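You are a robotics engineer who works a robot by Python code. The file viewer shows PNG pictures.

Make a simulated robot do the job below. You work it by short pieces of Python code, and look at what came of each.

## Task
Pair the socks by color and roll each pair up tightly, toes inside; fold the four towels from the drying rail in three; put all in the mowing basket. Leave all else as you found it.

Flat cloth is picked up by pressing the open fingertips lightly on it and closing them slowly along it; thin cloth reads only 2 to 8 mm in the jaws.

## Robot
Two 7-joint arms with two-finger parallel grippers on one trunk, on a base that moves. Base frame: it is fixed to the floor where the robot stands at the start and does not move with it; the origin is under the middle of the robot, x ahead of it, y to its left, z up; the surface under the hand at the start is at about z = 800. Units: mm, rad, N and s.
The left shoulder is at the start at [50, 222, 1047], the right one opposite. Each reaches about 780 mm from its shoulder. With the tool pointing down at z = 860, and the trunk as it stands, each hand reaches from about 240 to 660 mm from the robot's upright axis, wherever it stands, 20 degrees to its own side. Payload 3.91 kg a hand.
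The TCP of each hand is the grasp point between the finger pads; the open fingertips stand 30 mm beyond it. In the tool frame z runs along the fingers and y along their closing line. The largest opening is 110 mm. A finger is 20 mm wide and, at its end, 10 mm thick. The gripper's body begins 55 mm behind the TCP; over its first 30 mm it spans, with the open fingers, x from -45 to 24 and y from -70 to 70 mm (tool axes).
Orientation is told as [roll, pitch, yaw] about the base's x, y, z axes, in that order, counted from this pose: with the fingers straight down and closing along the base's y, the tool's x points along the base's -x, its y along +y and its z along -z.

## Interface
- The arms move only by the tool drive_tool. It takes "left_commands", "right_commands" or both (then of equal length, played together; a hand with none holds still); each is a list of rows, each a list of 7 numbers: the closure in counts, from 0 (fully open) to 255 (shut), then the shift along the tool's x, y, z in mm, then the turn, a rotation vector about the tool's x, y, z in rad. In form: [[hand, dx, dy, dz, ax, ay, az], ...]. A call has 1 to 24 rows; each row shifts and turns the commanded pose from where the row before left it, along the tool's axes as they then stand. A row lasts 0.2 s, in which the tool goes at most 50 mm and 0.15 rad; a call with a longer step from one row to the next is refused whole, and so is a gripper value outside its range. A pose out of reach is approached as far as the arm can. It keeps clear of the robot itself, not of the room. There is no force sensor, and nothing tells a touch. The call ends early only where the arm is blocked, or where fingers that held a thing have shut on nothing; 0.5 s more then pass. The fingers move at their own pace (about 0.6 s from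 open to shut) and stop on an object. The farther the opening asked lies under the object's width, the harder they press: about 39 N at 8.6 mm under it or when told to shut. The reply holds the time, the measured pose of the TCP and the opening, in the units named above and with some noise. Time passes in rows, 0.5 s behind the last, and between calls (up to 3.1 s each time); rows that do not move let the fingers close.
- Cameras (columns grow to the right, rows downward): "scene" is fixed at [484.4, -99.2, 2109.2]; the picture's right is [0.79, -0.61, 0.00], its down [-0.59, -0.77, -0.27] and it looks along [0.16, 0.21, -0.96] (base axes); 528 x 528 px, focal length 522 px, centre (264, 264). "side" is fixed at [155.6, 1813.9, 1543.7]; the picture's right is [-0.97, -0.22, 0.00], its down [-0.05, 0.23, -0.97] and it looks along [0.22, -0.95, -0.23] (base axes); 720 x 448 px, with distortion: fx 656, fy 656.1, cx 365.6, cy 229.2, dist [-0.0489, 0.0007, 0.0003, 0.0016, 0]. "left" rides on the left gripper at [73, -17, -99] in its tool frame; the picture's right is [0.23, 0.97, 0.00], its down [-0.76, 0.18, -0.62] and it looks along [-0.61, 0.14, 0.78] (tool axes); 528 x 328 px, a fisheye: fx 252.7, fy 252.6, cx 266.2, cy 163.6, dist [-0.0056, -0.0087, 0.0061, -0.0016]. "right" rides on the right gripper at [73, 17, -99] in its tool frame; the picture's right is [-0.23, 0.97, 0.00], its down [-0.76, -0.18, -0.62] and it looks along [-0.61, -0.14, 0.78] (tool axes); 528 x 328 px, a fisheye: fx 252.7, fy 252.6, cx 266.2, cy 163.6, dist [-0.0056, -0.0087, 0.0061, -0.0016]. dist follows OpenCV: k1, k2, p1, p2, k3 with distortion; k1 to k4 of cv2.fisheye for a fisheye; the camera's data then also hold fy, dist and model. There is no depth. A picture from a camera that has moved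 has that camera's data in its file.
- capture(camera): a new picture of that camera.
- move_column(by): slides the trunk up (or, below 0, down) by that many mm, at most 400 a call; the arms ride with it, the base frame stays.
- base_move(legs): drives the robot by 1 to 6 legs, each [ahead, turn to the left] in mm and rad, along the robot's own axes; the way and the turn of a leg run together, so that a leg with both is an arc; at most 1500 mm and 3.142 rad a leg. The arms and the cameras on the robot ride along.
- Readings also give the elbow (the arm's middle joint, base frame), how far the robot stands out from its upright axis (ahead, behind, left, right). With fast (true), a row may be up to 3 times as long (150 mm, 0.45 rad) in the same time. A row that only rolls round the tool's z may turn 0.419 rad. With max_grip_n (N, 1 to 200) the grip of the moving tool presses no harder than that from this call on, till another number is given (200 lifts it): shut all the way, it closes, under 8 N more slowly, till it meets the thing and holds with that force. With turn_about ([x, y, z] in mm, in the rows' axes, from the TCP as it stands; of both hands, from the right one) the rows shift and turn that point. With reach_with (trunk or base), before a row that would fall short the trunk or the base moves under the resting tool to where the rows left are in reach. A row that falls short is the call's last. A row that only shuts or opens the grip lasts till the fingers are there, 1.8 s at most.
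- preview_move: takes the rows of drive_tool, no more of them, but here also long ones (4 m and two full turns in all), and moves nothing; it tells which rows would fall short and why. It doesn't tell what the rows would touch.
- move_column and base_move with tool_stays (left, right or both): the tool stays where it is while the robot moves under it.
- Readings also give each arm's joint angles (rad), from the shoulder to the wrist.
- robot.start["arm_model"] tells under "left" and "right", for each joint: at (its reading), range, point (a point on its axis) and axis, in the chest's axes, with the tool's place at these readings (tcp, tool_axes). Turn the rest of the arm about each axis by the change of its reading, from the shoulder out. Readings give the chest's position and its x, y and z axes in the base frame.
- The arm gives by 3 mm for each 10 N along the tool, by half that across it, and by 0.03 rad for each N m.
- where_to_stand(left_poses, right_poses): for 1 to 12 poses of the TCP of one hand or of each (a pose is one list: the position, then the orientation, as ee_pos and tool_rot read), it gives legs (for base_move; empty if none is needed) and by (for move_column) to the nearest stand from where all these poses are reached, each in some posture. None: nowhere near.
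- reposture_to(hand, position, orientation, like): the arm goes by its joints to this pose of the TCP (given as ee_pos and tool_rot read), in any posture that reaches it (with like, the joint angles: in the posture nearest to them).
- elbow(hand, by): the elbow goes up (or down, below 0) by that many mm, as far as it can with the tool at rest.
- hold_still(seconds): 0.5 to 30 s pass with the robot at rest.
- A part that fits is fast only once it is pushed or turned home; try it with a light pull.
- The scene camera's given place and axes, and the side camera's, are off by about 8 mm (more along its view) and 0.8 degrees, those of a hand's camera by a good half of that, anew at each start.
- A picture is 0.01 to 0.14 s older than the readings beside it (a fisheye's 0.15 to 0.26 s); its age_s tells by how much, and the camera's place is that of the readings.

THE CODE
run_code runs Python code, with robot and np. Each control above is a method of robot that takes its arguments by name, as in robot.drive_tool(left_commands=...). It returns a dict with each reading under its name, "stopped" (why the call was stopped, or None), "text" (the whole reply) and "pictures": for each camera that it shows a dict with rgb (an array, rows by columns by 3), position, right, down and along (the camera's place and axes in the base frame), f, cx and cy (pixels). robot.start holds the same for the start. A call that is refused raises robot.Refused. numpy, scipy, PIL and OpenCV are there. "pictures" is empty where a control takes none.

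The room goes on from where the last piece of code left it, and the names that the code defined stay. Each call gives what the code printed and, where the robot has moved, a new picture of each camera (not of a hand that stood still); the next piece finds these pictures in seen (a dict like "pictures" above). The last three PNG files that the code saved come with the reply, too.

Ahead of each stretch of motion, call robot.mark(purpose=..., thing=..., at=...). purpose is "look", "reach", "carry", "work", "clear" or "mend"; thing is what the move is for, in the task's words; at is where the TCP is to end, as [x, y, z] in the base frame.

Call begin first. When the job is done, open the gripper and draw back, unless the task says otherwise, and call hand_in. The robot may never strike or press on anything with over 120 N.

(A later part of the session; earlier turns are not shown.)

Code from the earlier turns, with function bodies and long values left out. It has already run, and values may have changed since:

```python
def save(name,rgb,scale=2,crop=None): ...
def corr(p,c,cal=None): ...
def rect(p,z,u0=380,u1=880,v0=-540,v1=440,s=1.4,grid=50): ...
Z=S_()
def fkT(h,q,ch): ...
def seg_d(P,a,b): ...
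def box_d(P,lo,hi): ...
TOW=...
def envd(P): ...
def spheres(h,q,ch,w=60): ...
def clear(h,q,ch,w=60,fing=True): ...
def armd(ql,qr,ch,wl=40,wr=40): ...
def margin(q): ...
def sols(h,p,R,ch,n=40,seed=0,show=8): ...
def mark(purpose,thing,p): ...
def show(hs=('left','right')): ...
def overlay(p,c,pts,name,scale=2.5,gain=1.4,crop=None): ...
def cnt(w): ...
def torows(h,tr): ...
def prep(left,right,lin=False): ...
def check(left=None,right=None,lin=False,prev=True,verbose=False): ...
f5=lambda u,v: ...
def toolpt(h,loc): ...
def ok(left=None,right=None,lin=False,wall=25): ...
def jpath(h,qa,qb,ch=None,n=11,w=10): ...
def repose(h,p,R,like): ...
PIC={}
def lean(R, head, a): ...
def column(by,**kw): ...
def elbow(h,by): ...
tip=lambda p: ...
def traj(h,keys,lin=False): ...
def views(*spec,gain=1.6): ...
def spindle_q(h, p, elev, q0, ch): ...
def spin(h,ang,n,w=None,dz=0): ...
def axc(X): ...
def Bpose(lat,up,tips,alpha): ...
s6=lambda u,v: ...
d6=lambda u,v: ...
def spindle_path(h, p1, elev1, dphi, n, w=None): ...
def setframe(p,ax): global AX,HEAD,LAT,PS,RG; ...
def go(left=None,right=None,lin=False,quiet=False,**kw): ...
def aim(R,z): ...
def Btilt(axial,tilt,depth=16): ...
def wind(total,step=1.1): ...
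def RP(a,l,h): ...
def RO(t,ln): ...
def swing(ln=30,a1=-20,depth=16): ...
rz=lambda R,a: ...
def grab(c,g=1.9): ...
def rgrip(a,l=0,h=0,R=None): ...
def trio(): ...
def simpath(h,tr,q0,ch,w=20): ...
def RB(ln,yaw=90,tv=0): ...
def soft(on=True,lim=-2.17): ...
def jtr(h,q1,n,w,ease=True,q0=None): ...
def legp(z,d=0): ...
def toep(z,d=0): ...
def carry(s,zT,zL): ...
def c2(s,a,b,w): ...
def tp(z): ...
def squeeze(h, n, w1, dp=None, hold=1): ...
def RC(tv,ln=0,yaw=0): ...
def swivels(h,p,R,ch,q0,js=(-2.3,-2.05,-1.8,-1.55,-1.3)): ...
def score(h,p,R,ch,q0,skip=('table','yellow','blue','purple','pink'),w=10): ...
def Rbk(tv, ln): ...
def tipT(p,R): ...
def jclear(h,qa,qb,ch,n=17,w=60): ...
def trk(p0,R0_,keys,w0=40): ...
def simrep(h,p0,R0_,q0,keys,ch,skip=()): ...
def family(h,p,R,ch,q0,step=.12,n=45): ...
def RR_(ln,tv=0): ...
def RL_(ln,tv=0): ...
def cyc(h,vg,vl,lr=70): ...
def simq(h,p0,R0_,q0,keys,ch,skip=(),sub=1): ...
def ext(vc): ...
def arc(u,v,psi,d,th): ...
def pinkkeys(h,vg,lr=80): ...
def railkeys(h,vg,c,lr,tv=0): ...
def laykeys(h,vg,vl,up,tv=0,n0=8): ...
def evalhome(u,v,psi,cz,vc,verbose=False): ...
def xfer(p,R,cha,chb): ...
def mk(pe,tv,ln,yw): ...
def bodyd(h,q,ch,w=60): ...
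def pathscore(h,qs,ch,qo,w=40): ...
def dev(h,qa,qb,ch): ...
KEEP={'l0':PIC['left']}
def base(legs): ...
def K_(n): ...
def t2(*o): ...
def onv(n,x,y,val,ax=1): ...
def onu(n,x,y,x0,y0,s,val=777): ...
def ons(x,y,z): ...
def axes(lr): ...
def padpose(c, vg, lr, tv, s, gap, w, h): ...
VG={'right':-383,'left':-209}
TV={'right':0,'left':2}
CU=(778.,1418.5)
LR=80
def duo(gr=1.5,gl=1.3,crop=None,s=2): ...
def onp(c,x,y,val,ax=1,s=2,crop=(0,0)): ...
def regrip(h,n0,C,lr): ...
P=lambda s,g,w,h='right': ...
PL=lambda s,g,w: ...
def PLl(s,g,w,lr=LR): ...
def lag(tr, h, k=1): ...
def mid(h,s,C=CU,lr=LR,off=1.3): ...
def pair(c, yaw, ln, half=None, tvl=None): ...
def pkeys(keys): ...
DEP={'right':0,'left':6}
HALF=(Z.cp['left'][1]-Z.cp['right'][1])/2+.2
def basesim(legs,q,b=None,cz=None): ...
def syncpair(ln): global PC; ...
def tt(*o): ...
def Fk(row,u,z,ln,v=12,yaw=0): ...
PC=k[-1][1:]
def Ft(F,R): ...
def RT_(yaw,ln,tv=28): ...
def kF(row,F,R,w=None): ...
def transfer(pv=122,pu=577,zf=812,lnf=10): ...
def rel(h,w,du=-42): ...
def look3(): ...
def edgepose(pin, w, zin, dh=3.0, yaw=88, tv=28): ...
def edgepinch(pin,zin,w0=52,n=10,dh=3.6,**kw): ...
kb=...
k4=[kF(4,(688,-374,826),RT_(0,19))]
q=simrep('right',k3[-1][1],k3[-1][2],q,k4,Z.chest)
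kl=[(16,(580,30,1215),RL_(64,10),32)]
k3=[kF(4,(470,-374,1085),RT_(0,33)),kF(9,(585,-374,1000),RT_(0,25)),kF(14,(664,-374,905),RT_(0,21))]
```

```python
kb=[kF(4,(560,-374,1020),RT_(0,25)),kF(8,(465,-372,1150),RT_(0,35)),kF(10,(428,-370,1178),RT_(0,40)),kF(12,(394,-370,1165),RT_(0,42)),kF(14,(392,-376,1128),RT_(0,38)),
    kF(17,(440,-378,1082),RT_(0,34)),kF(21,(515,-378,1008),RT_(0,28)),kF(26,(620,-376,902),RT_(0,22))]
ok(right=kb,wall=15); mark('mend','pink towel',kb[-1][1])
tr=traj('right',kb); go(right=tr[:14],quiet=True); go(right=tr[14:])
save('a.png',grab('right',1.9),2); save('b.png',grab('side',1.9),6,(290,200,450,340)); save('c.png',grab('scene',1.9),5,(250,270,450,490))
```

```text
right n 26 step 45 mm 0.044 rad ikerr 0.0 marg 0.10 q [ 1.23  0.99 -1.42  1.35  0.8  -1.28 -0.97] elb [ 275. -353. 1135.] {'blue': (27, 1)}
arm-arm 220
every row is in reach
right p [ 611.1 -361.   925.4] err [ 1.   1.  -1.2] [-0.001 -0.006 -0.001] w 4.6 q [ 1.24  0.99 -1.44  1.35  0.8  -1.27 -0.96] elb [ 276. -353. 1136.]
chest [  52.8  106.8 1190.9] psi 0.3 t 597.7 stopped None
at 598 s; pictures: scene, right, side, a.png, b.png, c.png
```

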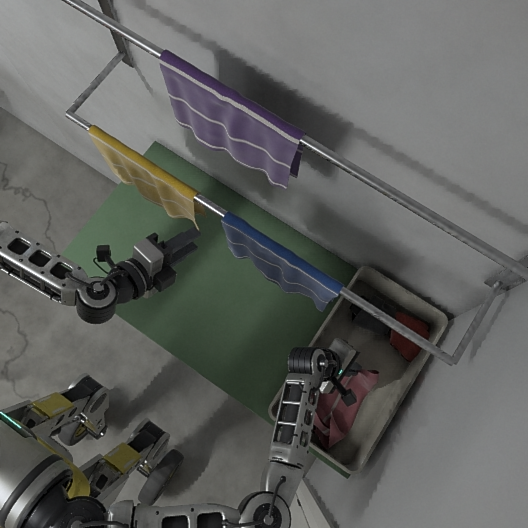

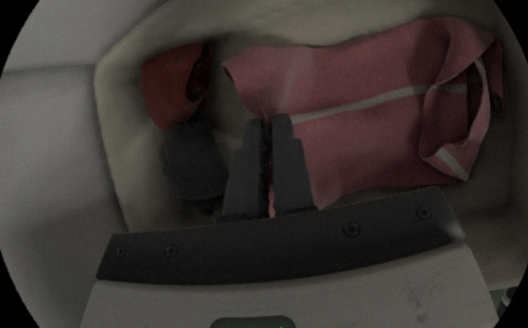

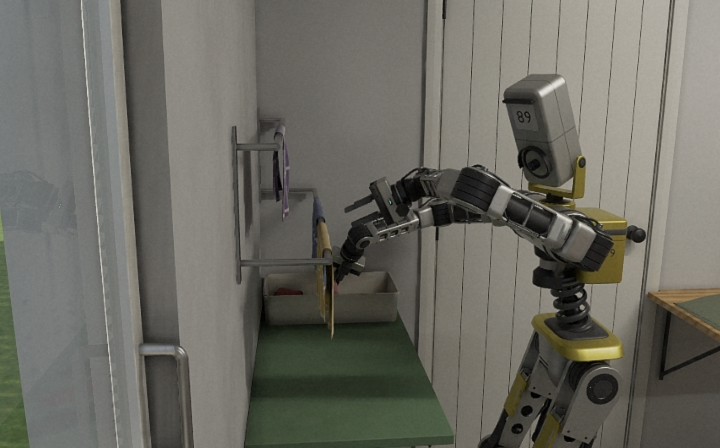

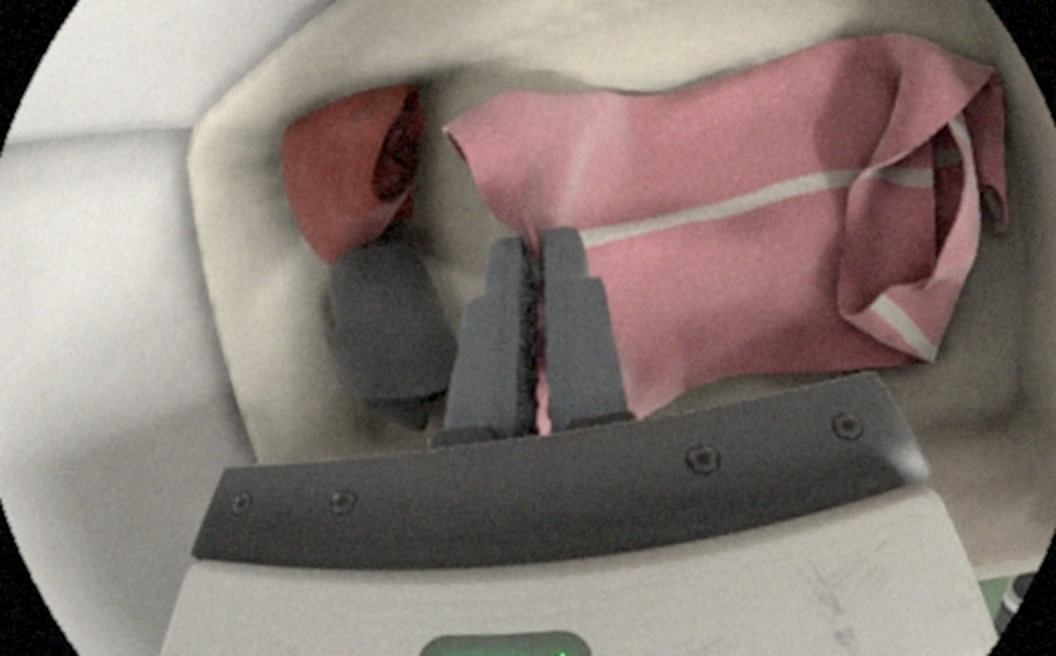

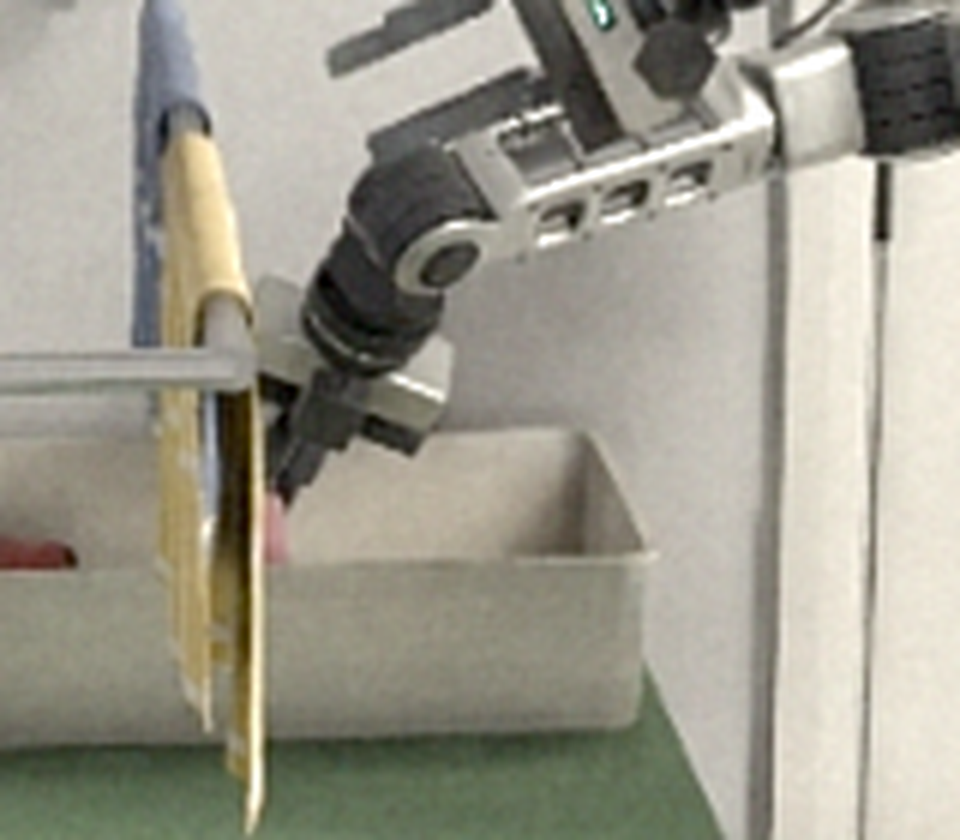

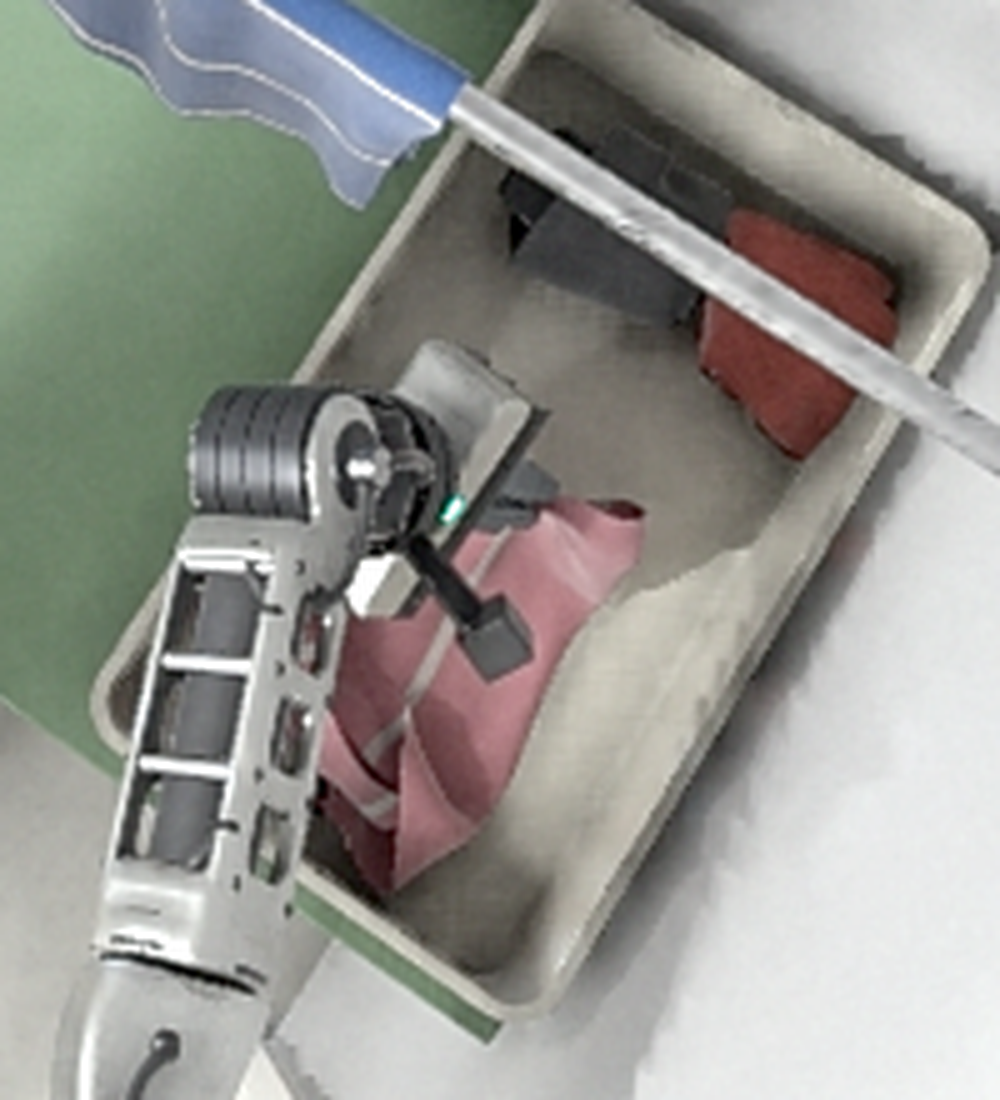

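```python
kb=[kF(4,(545,-372,1000),RT_(0,25)),kF(8,(485,-368,1110),RT_(0,28)),kF(11,(470,-364,1180),RT_(0,32))]
ok(right=kb,wall=15); mark('mend','pink towel',kb[-1][1]); go(right=kb)
save('a.png',grab('right',1.7),2); save('b.png',grab('side',1.9),6,(330,170,470,340)); save('c.png',grab('left',1.6),5,(0,160,160,328))
```

```text
right n 11 step 35 mm 0.023 rad ikerr 0.0 marg 0.14 q [ 1.67  1.44 -1.11  2.05  1.1  -1.87 -1.04] elb [ 161. -408. 1206.] {}
arm-arm 220
every row is in reach
right p [ 455.7 -349.7 1200.5] err [-0.2  0.2 -2. ] [-0.001 -0.002  0.002] w 4.6 q [ 1.6   1.44 -1.04  2.06  1.09 -1.87 -1.04] elb [ 162. -407. 1203.]
chest [  53.   106.7 1190.9] psi 0.3 t 600.7 stopped None
at 602 s; pictures: scene, right, side, a.png, b.png, c.png
```

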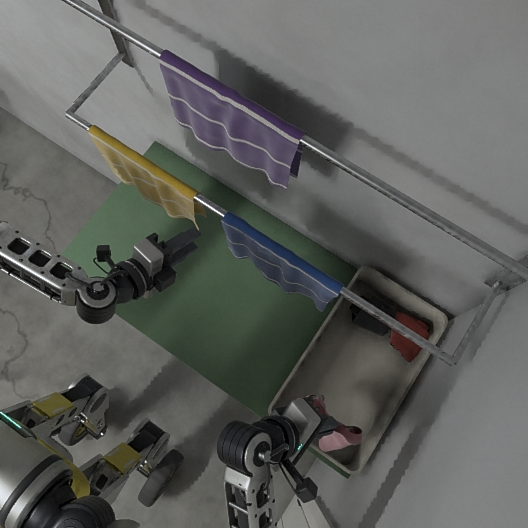

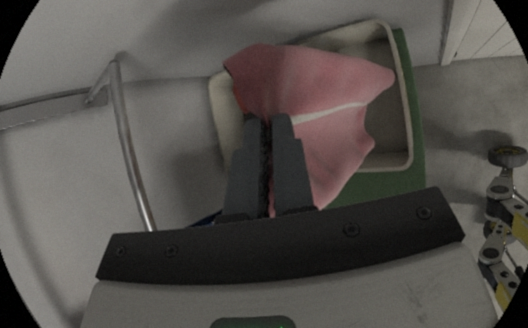

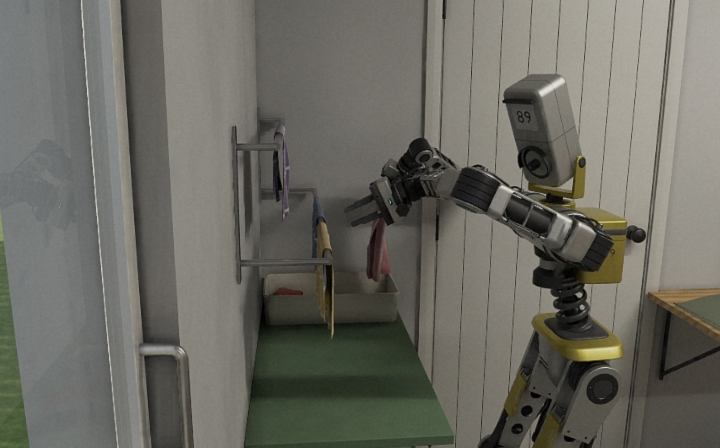

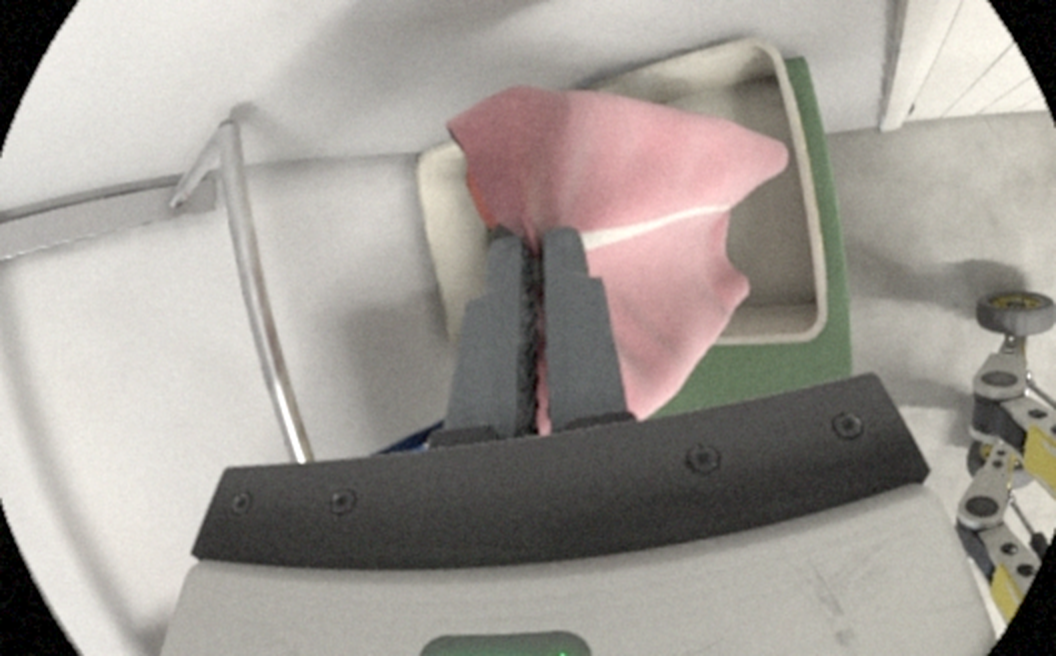

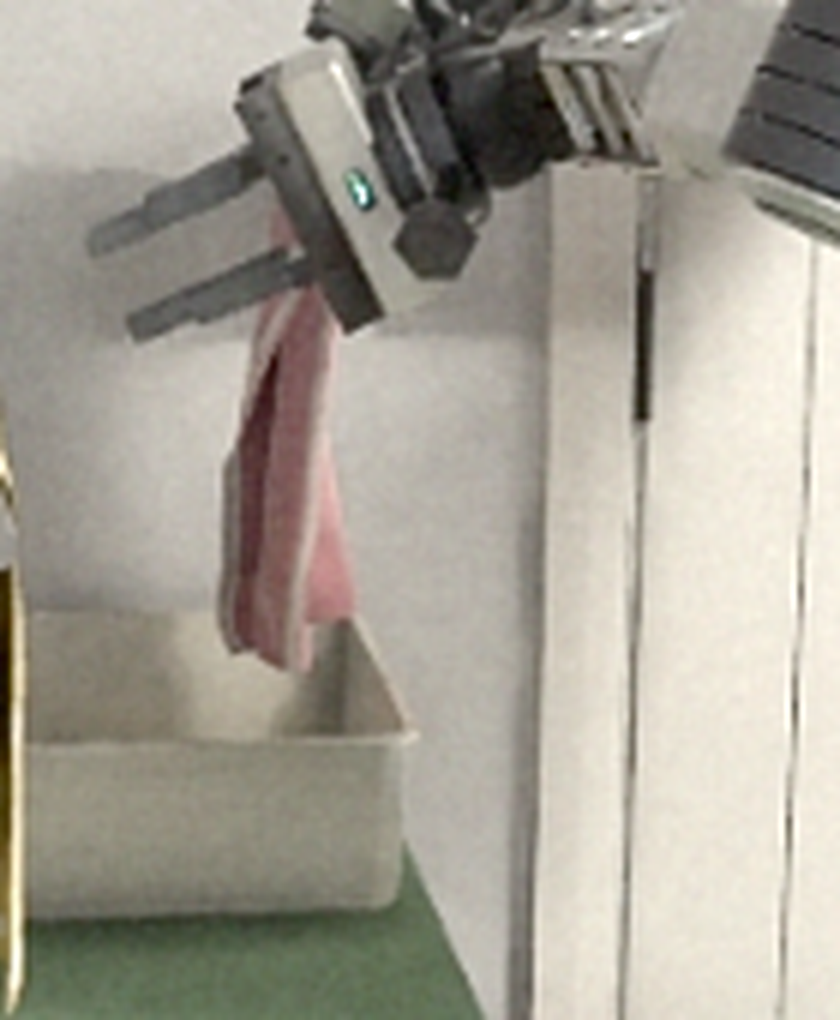

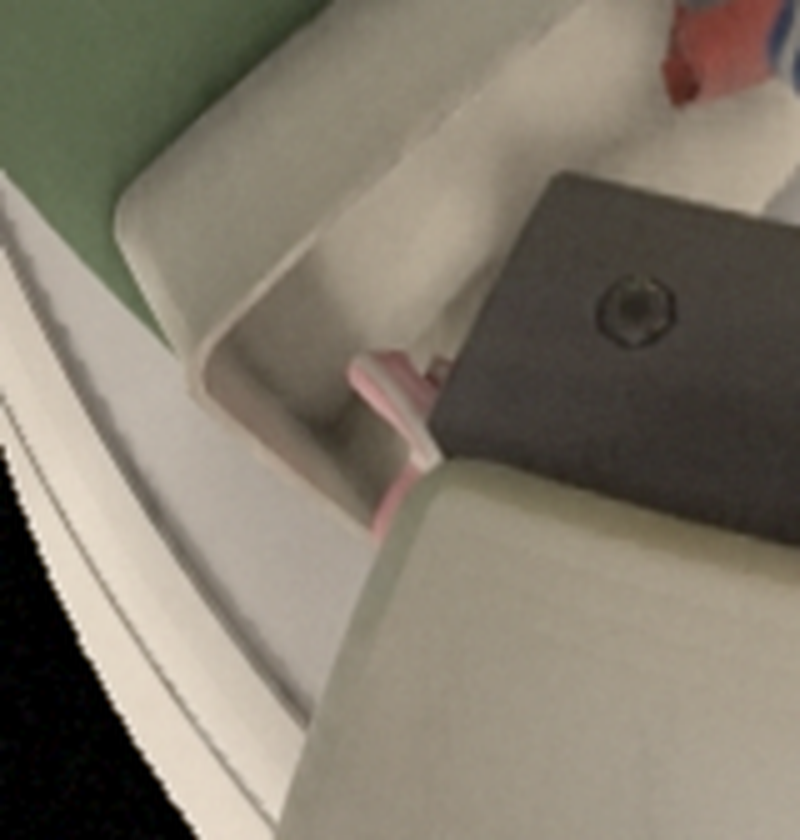

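```python
ka=[kF(4,(458,-364,1115),RT_(0,29)),kF(6,(447,-364,1090),RT_(0,28))]
k3=[kF(2,(462,-364,1078),RT_(0,27)),kF(4,(485,-364,1064),RT_(0,27)),kF(7,(530,-364,1022),RT_(0,26)),kF(12,(620,-364,928),RT_(0,24)),kF(15,(668,-364,872),RT_(0,24))]
ok(right=ka,wall=15); go(right=ka,quiet=True)
mark('carry','pink towel',Ft((705,-364,822),RT_(0,25)))
ok(right=k3,wall=15); go(right=k3)
save('a.png',grab('right',1.9),2); grab('scene'); save('b.png',np.clip(rect(corr(PIC['right'],'right'),810,410,760,-510,-250,3,50)*1.5,0,255).astype(np.uint8),1); save('c.png',np.clip(rect(corr(PIC['scene'],'scene'),810,410,760,-510,-250,3,50)*1.5,0,255).astype(np.uint8),1)
```

```text
right n 6 step 18 mm 0.013 rad ikerr 0.0 marg 0.15 q [ 1.44  1.59 -1.17  2.21  1.06 -1.69 -0.92] elb [ 119. -413. 1197.] {}
arm-arm 231
every row is in reach
right n 15 step 28 mm 0.009 rad ikerr 0.0 marg 0.32 q [ 1.18  0.8  -1.37  1.06  0.74 -1.18 -1.02] elb [ 312. -314. 1110.] {'basket': (21, 15), 'blue': (16, 14)}
arm-arm 212
every row is in reach
right p [ 658.7 -349.3  894.3] err [ 1.5  0.6 -1.9] [-0.    -0.007  0.001] w 4.6 q [ 1.23  0.8  -1.46  1.05  0.78 -1.14 -0.98] elb [ 315. -313. 1118.]
chest [  53.   106.8 1191.4] psi 0.3 t 607.5 stopped None
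at 608 s; pictures: scene, right, side, a.png, b.png, c.png
```

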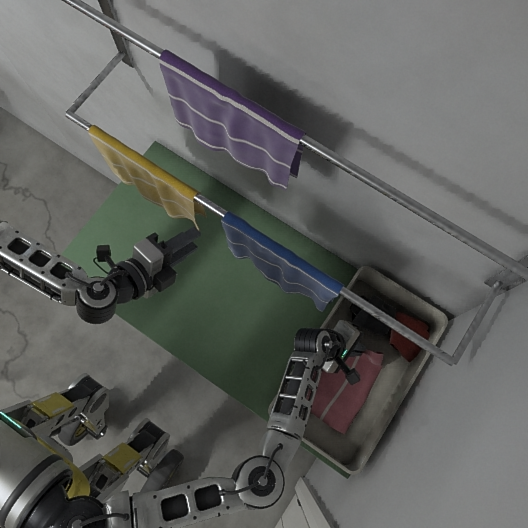

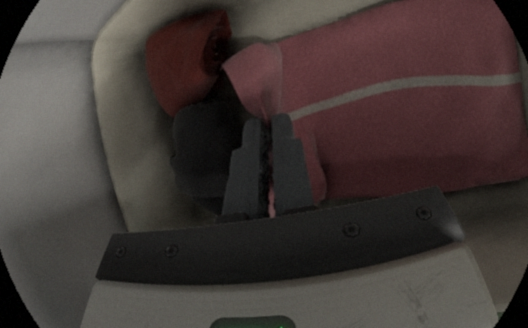

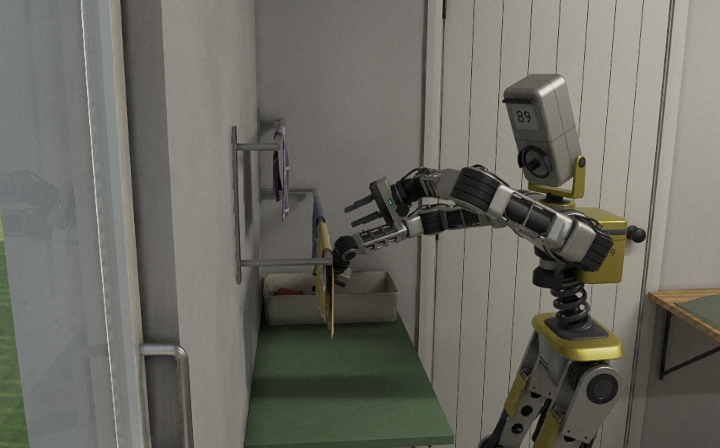

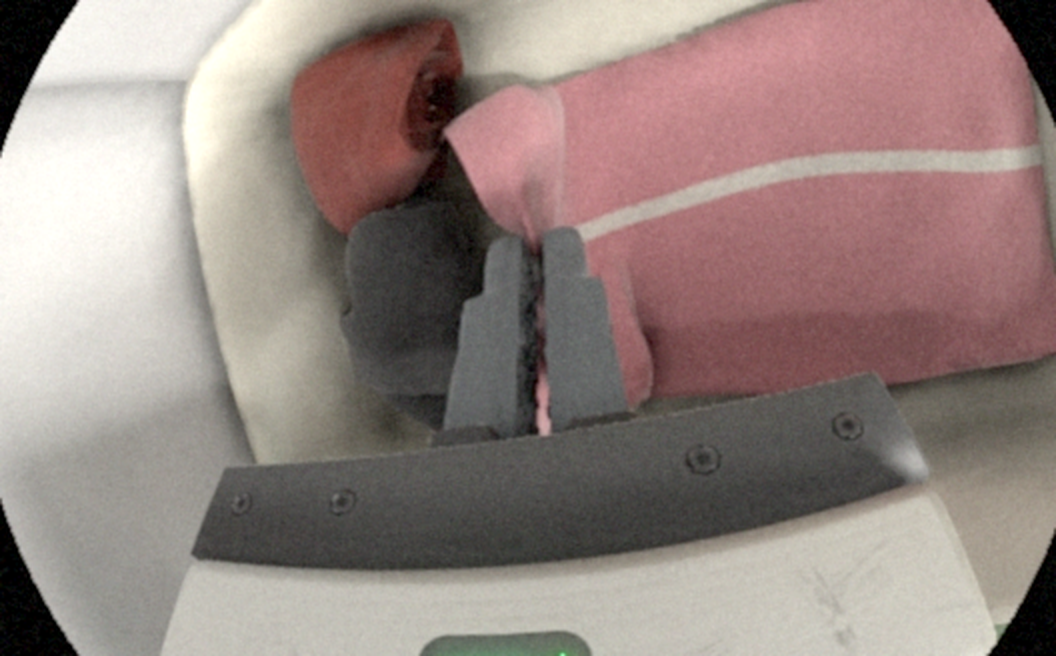

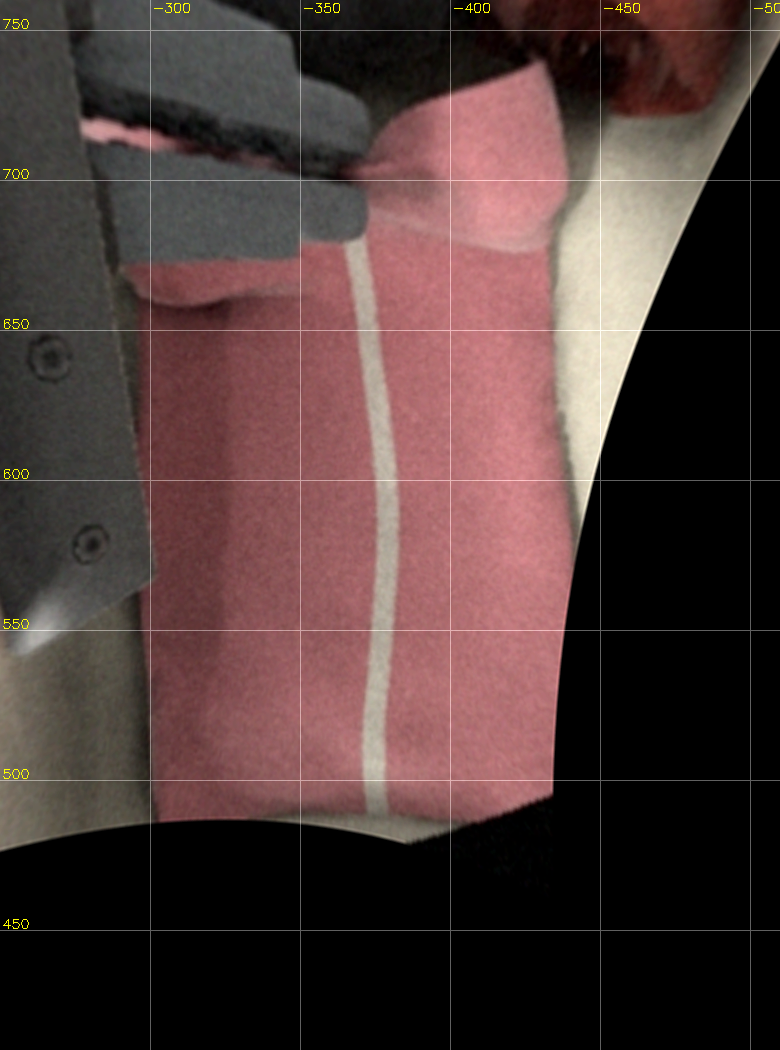

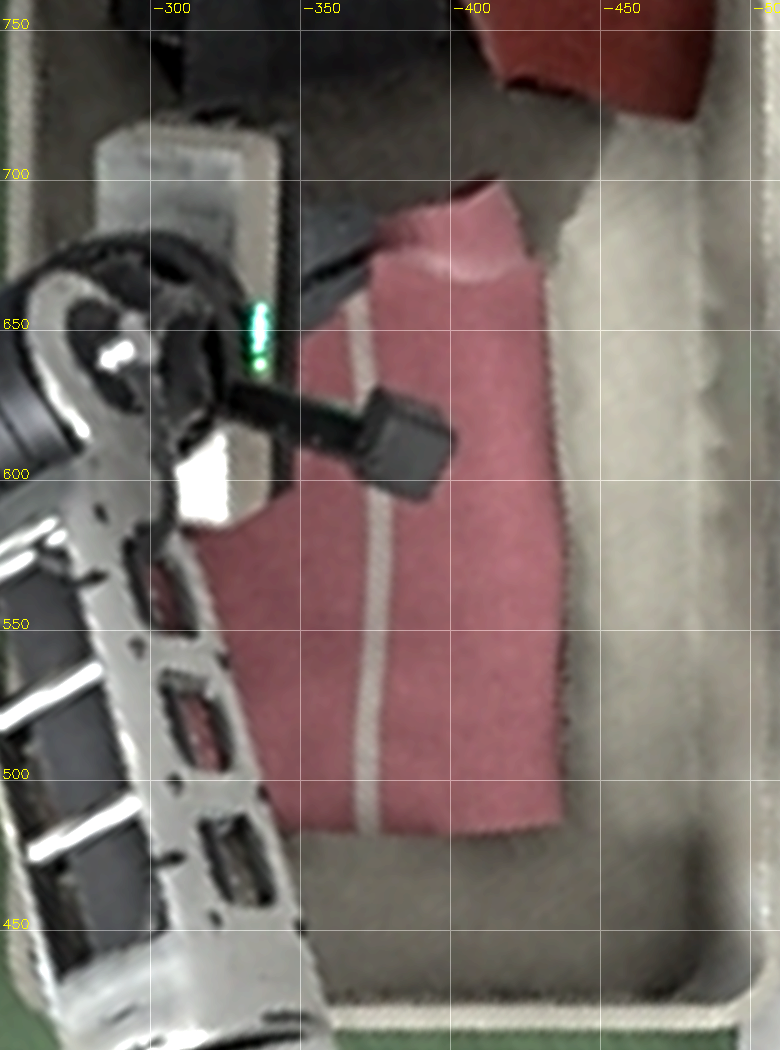

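```python
import inspect
g=globals()
import dis
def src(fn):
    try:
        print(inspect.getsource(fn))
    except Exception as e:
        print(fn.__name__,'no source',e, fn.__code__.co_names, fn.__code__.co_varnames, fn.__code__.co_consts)
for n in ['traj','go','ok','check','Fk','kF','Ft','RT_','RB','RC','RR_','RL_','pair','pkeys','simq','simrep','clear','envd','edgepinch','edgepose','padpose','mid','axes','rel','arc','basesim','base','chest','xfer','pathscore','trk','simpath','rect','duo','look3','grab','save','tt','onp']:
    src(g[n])
```

```text
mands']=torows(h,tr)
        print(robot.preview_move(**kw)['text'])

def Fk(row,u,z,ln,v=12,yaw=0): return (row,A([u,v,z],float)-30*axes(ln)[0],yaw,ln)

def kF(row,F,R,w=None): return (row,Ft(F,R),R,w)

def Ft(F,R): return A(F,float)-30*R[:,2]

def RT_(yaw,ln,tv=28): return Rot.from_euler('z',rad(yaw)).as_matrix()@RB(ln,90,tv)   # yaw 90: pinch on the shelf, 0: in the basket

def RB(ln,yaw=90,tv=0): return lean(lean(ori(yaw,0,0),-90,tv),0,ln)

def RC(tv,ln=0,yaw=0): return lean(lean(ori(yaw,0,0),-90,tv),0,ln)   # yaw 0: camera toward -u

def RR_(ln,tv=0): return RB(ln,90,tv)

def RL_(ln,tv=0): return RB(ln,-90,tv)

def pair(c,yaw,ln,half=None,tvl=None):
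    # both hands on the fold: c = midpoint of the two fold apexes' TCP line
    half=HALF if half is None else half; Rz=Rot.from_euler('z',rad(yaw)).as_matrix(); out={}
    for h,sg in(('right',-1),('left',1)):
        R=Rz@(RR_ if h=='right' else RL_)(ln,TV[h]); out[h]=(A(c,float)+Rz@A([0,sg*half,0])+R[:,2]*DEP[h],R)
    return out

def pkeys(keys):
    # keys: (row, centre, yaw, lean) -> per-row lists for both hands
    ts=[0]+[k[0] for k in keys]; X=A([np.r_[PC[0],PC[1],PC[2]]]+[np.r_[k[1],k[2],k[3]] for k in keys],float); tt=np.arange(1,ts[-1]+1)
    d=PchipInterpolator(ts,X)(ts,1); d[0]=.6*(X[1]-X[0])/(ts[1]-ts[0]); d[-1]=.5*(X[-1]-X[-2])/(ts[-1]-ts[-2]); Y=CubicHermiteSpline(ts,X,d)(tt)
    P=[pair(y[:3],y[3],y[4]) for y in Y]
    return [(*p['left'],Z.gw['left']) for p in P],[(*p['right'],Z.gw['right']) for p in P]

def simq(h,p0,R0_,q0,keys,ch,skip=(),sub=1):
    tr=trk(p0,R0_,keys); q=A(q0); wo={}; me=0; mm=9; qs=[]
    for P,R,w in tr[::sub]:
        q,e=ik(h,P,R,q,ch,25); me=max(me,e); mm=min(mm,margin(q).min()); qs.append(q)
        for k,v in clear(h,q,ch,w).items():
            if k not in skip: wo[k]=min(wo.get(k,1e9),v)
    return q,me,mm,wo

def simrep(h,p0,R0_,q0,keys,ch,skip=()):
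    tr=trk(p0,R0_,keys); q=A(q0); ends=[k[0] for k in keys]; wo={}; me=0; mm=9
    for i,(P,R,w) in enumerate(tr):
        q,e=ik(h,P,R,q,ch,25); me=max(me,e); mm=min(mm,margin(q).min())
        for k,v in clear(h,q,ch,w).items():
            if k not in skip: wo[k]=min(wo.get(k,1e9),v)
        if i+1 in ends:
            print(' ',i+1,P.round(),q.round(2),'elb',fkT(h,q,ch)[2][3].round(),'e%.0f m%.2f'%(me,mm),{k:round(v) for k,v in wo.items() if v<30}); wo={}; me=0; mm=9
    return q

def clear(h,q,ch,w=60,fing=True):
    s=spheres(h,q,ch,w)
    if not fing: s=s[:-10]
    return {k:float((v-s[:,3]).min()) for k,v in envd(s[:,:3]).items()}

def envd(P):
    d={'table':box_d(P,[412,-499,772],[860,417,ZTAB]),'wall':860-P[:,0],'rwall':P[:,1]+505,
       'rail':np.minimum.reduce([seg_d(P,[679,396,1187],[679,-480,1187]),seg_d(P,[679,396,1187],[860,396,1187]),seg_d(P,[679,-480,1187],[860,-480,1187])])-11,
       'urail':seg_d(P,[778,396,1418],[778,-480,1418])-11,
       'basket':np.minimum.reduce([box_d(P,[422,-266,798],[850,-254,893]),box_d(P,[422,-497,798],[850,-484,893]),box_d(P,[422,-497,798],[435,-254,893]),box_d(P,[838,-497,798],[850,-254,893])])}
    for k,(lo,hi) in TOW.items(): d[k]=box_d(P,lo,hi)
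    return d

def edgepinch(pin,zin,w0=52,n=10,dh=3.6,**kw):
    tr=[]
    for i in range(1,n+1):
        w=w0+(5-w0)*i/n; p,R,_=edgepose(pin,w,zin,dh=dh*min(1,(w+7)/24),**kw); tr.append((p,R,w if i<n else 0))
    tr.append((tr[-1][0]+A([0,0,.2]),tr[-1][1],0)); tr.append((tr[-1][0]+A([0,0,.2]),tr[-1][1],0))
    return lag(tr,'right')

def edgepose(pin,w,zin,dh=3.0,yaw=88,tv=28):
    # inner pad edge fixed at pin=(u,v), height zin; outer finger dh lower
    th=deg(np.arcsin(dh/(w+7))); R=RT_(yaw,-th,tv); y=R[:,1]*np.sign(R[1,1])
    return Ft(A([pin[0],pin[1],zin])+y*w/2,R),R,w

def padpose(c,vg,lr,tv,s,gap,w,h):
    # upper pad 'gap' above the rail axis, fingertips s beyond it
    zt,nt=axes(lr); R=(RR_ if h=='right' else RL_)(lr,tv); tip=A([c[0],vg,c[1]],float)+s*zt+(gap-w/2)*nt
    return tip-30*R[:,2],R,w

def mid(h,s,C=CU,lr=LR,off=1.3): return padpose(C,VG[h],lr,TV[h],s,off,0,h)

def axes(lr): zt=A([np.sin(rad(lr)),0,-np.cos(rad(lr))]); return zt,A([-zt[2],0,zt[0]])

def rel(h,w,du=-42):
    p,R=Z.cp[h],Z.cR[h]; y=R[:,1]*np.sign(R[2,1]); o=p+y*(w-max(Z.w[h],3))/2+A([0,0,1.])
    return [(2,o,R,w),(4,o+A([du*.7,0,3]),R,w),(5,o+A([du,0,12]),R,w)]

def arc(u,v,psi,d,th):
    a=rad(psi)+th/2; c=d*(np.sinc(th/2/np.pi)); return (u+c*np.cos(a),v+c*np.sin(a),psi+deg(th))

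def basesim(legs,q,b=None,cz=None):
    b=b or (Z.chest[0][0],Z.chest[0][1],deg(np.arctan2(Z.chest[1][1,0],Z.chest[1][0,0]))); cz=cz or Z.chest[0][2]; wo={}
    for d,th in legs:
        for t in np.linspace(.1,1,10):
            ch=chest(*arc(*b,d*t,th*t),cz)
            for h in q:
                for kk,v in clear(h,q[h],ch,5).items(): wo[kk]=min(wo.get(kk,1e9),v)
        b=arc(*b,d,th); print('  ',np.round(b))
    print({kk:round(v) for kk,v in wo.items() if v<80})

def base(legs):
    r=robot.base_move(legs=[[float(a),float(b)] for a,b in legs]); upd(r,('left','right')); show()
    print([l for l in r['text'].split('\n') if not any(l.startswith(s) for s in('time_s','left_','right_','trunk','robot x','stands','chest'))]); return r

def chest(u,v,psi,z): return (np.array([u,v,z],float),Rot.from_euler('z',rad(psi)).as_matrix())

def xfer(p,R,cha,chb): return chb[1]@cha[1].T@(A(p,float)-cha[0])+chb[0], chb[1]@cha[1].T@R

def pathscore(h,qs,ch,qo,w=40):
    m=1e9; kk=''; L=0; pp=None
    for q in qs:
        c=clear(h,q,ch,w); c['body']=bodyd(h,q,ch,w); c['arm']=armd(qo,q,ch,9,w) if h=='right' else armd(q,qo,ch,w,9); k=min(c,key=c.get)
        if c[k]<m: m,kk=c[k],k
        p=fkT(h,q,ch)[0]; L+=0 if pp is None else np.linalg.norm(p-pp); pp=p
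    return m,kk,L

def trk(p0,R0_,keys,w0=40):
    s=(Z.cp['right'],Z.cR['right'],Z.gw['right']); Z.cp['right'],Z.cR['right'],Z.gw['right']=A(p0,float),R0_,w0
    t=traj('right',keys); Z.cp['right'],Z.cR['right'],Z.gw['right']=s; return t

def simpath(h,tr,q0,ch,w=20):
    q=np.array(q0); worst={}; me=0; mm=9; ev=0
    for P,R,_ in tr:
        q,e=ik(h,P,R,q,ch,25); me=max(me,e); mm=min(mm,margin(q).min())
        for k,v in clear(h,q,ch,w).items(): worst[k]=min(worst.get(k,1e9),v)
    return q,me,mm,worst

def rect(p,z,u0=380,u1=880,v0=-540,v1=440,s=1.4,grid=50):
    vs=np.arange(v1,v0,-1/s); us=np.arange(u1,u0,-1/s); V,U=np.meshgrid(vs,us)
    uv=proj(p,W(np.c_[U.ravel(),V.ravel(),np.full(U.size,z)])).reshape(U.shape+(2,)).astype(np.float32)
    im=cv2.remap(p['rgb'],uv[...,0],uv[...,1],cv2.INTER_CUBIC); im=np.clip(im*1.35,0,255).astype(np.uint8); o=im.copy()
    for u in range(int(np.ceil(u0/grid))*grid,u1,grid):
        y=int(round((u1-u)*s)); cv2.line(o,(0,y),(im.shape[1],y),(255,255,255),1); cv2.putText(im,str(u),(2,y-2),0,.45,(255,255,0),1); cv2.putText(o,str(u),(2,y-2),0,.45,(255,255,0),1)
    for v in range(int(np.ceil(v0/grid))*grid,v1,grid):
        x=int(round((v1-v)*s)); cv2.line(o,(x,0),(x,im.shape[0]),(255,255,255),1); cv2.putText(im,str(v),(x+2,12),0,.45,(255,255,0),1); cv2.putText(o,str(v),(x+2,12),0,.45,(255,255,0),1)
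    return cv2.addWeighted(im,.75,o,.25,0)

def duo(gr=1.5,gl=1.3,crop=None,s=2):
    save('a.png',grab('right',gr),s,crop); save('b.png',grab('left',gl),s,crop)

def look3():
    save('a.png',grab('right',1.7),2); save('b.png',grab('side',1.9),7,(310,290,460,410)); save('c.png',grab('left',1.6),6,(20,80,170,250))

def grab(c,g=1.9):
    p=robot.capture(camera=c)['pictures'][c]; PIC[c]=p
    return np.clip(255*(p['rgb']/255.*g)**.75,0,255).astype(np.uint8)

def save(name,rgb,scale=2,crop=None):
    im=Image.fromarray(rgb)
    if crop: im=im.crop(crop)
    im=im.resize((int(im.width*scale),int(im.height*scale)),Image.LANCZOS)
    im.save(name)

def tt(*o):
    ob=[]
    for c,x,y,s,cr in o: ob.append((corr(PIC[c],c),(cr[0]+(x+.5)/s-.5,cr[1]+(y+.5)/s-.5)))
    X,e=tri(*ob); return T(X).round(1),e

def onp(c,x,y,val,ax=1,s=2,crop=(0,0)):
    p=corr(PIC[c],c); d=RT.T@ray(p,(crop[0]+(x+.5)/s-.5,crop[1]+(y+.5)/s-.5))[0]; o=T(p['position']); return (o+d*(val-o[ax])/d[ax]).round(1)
at 608 s; pictures: none, as the robot has not moved
```

```python
for c in ['scene','side','right']: grab(c)
save('a',PIC['scene']['rgb'],4,(250,270,450,490))
save('b',PIC['right']['rgb'],2)
save('c',PIC['side']['rgb'],1.6)
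show()
```

```text
Traceback (most recent call last):
  File "code210", line 2, in <module>
    save('a',PIC['scene']['rgb'],4,(250,270,450,490))
    ~~~~^^^^^^^^^^^^^^^^^^^^^^^^^^^^^^^^^^^^^^^^^^^^^
  File "code1", line 14, in save
    im.save(name)
    ~~~~~~~^^^^^^
ValueError: unknown file extension:
at 608 s; pictures: none, as the robot has not moved
```

```python
save('a.png',grab('scene',1.5),4,(250,270,450,490))
save('b.png',grab('right',1.5),2)
save('c.png',grab('side',1.7),1.6)
show()
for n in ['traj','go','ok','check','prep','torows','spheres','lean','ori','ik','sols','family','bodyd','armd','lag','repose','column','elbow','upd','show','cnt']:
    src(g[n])
print(TOW, VG,TV,DEP,HALF,PC,CU,LR)
```

```text
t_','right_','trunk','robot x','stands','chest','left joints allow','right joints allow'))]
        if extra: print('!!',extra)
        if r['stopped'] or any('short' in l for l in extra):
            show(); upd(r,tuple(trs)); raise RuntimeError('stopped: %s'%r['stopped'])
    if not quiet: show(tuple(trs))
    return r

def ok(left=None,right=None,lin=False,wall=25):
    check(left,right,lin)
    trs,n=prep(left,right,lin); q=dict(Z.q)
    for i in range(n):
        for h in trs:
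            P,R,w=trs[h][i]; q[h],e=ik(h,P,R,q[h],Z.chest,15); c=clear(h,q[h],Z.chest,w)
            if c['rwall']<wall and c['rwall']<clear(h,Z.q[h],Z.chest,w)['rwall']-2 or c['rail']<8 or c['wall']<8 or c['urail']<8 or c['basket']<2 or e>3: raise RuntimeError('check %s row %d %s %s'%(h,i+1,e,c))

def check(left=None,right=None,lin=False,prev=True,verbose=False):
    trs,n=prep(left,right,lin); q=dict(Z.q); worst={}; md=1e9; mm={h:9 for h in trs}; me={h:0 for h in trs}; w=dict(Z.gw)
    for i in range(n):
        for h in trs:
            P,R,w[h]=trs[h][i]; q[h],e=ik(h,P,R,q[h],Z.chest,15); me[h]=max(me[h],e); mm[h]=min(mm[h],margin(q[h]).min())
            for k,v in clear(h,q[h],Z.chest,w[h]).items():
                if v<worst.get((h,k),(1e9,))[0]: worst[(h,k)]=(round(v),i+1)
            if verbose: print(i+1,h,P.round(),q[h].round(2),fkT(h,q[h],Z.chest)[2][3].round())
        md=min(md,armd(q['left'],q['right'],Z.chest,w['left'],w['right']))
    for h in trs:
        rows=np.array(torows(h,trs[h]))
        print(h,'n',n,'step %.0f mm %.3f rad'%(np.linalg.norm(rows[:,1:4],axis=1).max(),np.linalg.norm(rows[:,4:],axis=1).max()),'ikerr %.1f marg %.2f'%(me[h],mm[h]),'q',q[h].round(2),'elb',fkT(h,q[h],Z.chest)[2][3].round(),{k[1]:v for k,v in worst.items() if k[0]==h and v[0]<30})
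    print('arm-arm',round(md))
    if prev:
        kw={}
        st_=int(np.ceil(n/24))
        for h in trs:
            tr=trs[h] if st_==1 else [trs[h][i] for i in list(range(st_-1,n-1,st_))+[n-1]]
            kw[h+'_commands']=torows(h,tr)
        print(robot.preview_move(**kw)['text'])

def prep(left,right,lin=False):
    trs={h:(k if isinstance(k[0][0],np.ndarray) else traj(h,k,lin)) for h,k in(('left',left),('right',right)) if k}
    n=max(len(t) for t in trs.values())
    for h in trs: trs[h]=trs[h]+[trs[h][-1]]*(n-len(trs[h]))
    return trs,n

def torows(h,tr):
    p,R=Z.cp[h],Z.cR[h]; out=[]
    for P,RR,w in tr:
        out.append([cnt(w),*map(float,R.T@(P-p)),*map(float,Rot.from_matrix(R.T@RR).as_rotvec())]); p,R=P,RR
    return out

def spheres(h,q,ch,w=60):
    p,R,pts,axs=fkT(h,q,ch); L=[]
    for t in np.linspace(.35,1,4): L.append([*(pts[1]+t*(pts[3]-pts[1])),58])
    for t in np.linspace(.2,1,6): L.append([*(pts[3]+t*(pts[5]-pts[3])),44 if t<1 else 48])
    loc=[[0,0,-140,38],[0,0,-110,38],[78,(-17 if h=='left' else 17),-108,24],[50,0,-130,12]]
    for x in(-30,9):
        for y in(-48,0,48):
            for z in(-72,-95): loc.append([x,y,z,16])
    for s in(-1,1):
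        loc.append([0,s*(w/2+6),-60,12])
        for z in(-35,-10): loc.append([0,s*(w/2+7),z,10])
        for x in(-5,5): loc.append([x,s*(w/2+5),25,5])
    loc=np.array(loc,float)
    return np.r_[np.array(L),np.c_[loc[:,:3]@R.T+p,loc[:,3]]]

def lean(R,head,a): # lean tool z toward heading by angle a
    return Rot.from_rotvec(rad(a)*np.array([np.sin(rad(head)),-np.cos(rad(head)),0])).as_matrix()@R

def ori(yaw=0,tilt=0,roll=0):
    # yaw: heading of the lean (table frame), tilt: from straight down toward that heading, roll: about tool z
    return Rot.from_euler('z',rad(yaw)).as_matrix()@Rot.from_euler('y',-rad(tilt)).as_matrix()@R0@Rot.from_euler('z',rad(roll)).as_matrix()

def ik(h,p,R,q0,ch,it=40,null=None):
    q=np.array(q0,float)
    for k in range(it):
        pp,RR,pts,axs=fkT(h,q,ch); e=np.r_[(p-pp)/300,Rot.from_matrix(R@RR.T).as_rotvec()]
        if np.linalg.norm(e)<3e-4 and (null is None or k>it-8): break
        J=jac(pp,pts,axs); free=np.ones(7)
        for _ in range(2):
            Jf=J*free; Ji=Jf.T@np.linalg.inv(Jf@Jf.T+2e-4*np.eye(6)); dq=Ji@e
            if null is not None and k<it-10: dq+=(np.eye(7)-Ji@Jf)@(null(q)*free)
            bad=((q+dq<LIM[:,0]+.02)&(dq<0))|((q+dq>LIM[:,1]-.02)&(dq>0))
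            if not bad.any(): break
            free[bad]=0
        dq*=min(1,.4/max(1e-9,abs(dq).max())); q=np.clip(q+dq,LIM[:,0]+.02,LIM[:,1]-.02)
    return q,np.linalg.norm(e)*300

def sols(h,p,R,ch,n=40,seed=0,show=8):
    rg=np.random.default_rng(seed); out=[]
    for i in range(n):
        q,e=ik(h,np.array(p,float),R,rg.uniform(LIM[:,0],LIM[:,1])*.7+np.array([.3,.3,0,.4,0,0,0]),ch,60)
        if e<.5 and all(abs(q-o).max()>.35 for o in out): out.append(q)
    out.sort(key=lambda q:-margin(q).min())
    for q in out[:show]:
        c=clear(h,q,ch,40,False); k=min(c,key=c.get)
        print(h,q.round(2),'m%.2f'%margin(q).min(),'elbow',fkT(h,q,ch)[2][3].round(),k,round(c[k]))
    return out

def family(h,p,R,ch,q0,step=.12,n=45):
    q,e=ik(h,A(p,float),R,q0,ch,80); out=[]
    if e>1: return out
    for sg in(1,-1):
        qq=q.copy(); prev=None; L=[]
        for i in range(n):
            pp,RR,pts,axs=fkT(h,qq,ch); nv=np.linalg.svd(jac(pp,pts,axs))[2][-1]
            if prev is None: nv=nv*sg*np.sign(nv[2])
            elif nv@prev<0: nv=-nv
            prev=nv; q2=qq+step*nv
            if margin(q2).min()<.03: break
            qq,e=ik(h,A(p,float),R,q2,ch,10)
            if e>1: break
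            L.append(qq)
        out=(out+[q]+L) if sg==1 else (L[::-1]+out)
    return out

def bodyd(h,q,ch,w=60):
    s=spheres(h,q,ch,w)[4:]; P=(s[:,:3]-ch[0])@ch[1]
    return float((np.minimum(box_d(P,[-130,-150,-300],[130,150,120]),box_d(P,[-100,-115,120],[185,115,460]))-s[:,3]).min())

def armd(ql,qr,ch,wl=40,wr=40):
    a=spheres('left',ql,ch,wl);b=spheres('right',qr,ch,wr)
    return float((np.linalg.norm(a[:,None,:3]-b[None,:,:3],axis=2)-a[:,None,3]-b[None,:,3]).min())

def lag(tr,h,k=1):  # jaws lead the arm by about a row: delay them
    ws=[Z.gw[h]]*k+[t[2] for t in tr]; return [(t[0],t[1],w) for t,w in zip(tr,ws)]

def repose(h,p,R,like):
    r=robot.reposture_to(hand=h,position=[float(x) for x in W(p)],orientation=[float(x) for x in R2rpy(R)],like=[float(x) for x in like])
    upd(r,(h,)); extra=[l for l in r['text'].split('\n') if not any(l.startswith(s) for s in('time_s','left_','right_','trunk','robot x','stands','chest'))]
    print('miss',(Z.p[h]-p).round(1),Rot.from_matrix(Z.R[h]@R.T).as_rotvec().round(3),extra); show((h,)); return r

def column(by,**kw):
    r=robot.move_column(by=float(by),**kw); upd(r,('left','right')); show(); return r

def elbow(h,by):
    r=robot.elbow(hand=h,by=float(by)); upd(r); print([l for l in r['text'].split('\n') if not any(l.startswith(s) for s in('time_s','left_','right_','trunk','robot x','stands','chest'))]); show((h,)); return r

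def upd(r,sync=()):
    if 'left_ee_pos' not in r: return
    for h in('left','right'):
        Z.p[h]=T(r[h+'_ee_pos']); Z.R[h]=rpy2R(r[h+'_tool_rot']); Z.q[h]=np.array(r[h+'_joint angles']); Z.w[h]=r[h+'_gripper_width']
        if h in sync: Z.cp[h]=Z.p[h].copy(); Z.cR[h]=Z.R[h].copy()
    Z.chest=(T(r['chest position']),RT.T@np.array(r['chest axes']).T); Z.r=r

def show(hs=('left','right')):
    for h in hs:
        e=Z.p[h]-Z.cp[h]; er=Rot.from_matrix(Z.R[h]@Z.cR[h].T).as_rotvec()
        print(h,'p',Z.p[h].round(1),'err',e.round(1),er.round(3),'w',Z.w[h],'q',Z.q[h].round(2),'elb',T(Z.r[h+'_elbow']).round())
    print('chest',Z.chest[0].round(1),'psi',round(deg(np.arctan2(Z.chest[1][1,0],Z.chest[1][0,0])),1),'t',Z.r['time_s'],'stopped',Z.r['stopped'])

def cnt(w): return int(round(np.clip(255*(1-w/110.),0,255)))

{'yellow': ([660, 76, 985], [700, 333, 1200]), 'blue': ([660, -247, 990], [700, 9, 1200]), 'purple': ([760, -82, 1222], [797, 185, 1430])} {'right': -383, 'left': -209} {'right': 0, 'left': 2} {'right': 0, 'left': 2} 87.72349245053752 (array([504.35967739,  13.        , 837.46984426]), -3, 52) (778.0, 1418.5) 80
at 608 s; pictures: a.png, b.png, c.png
```

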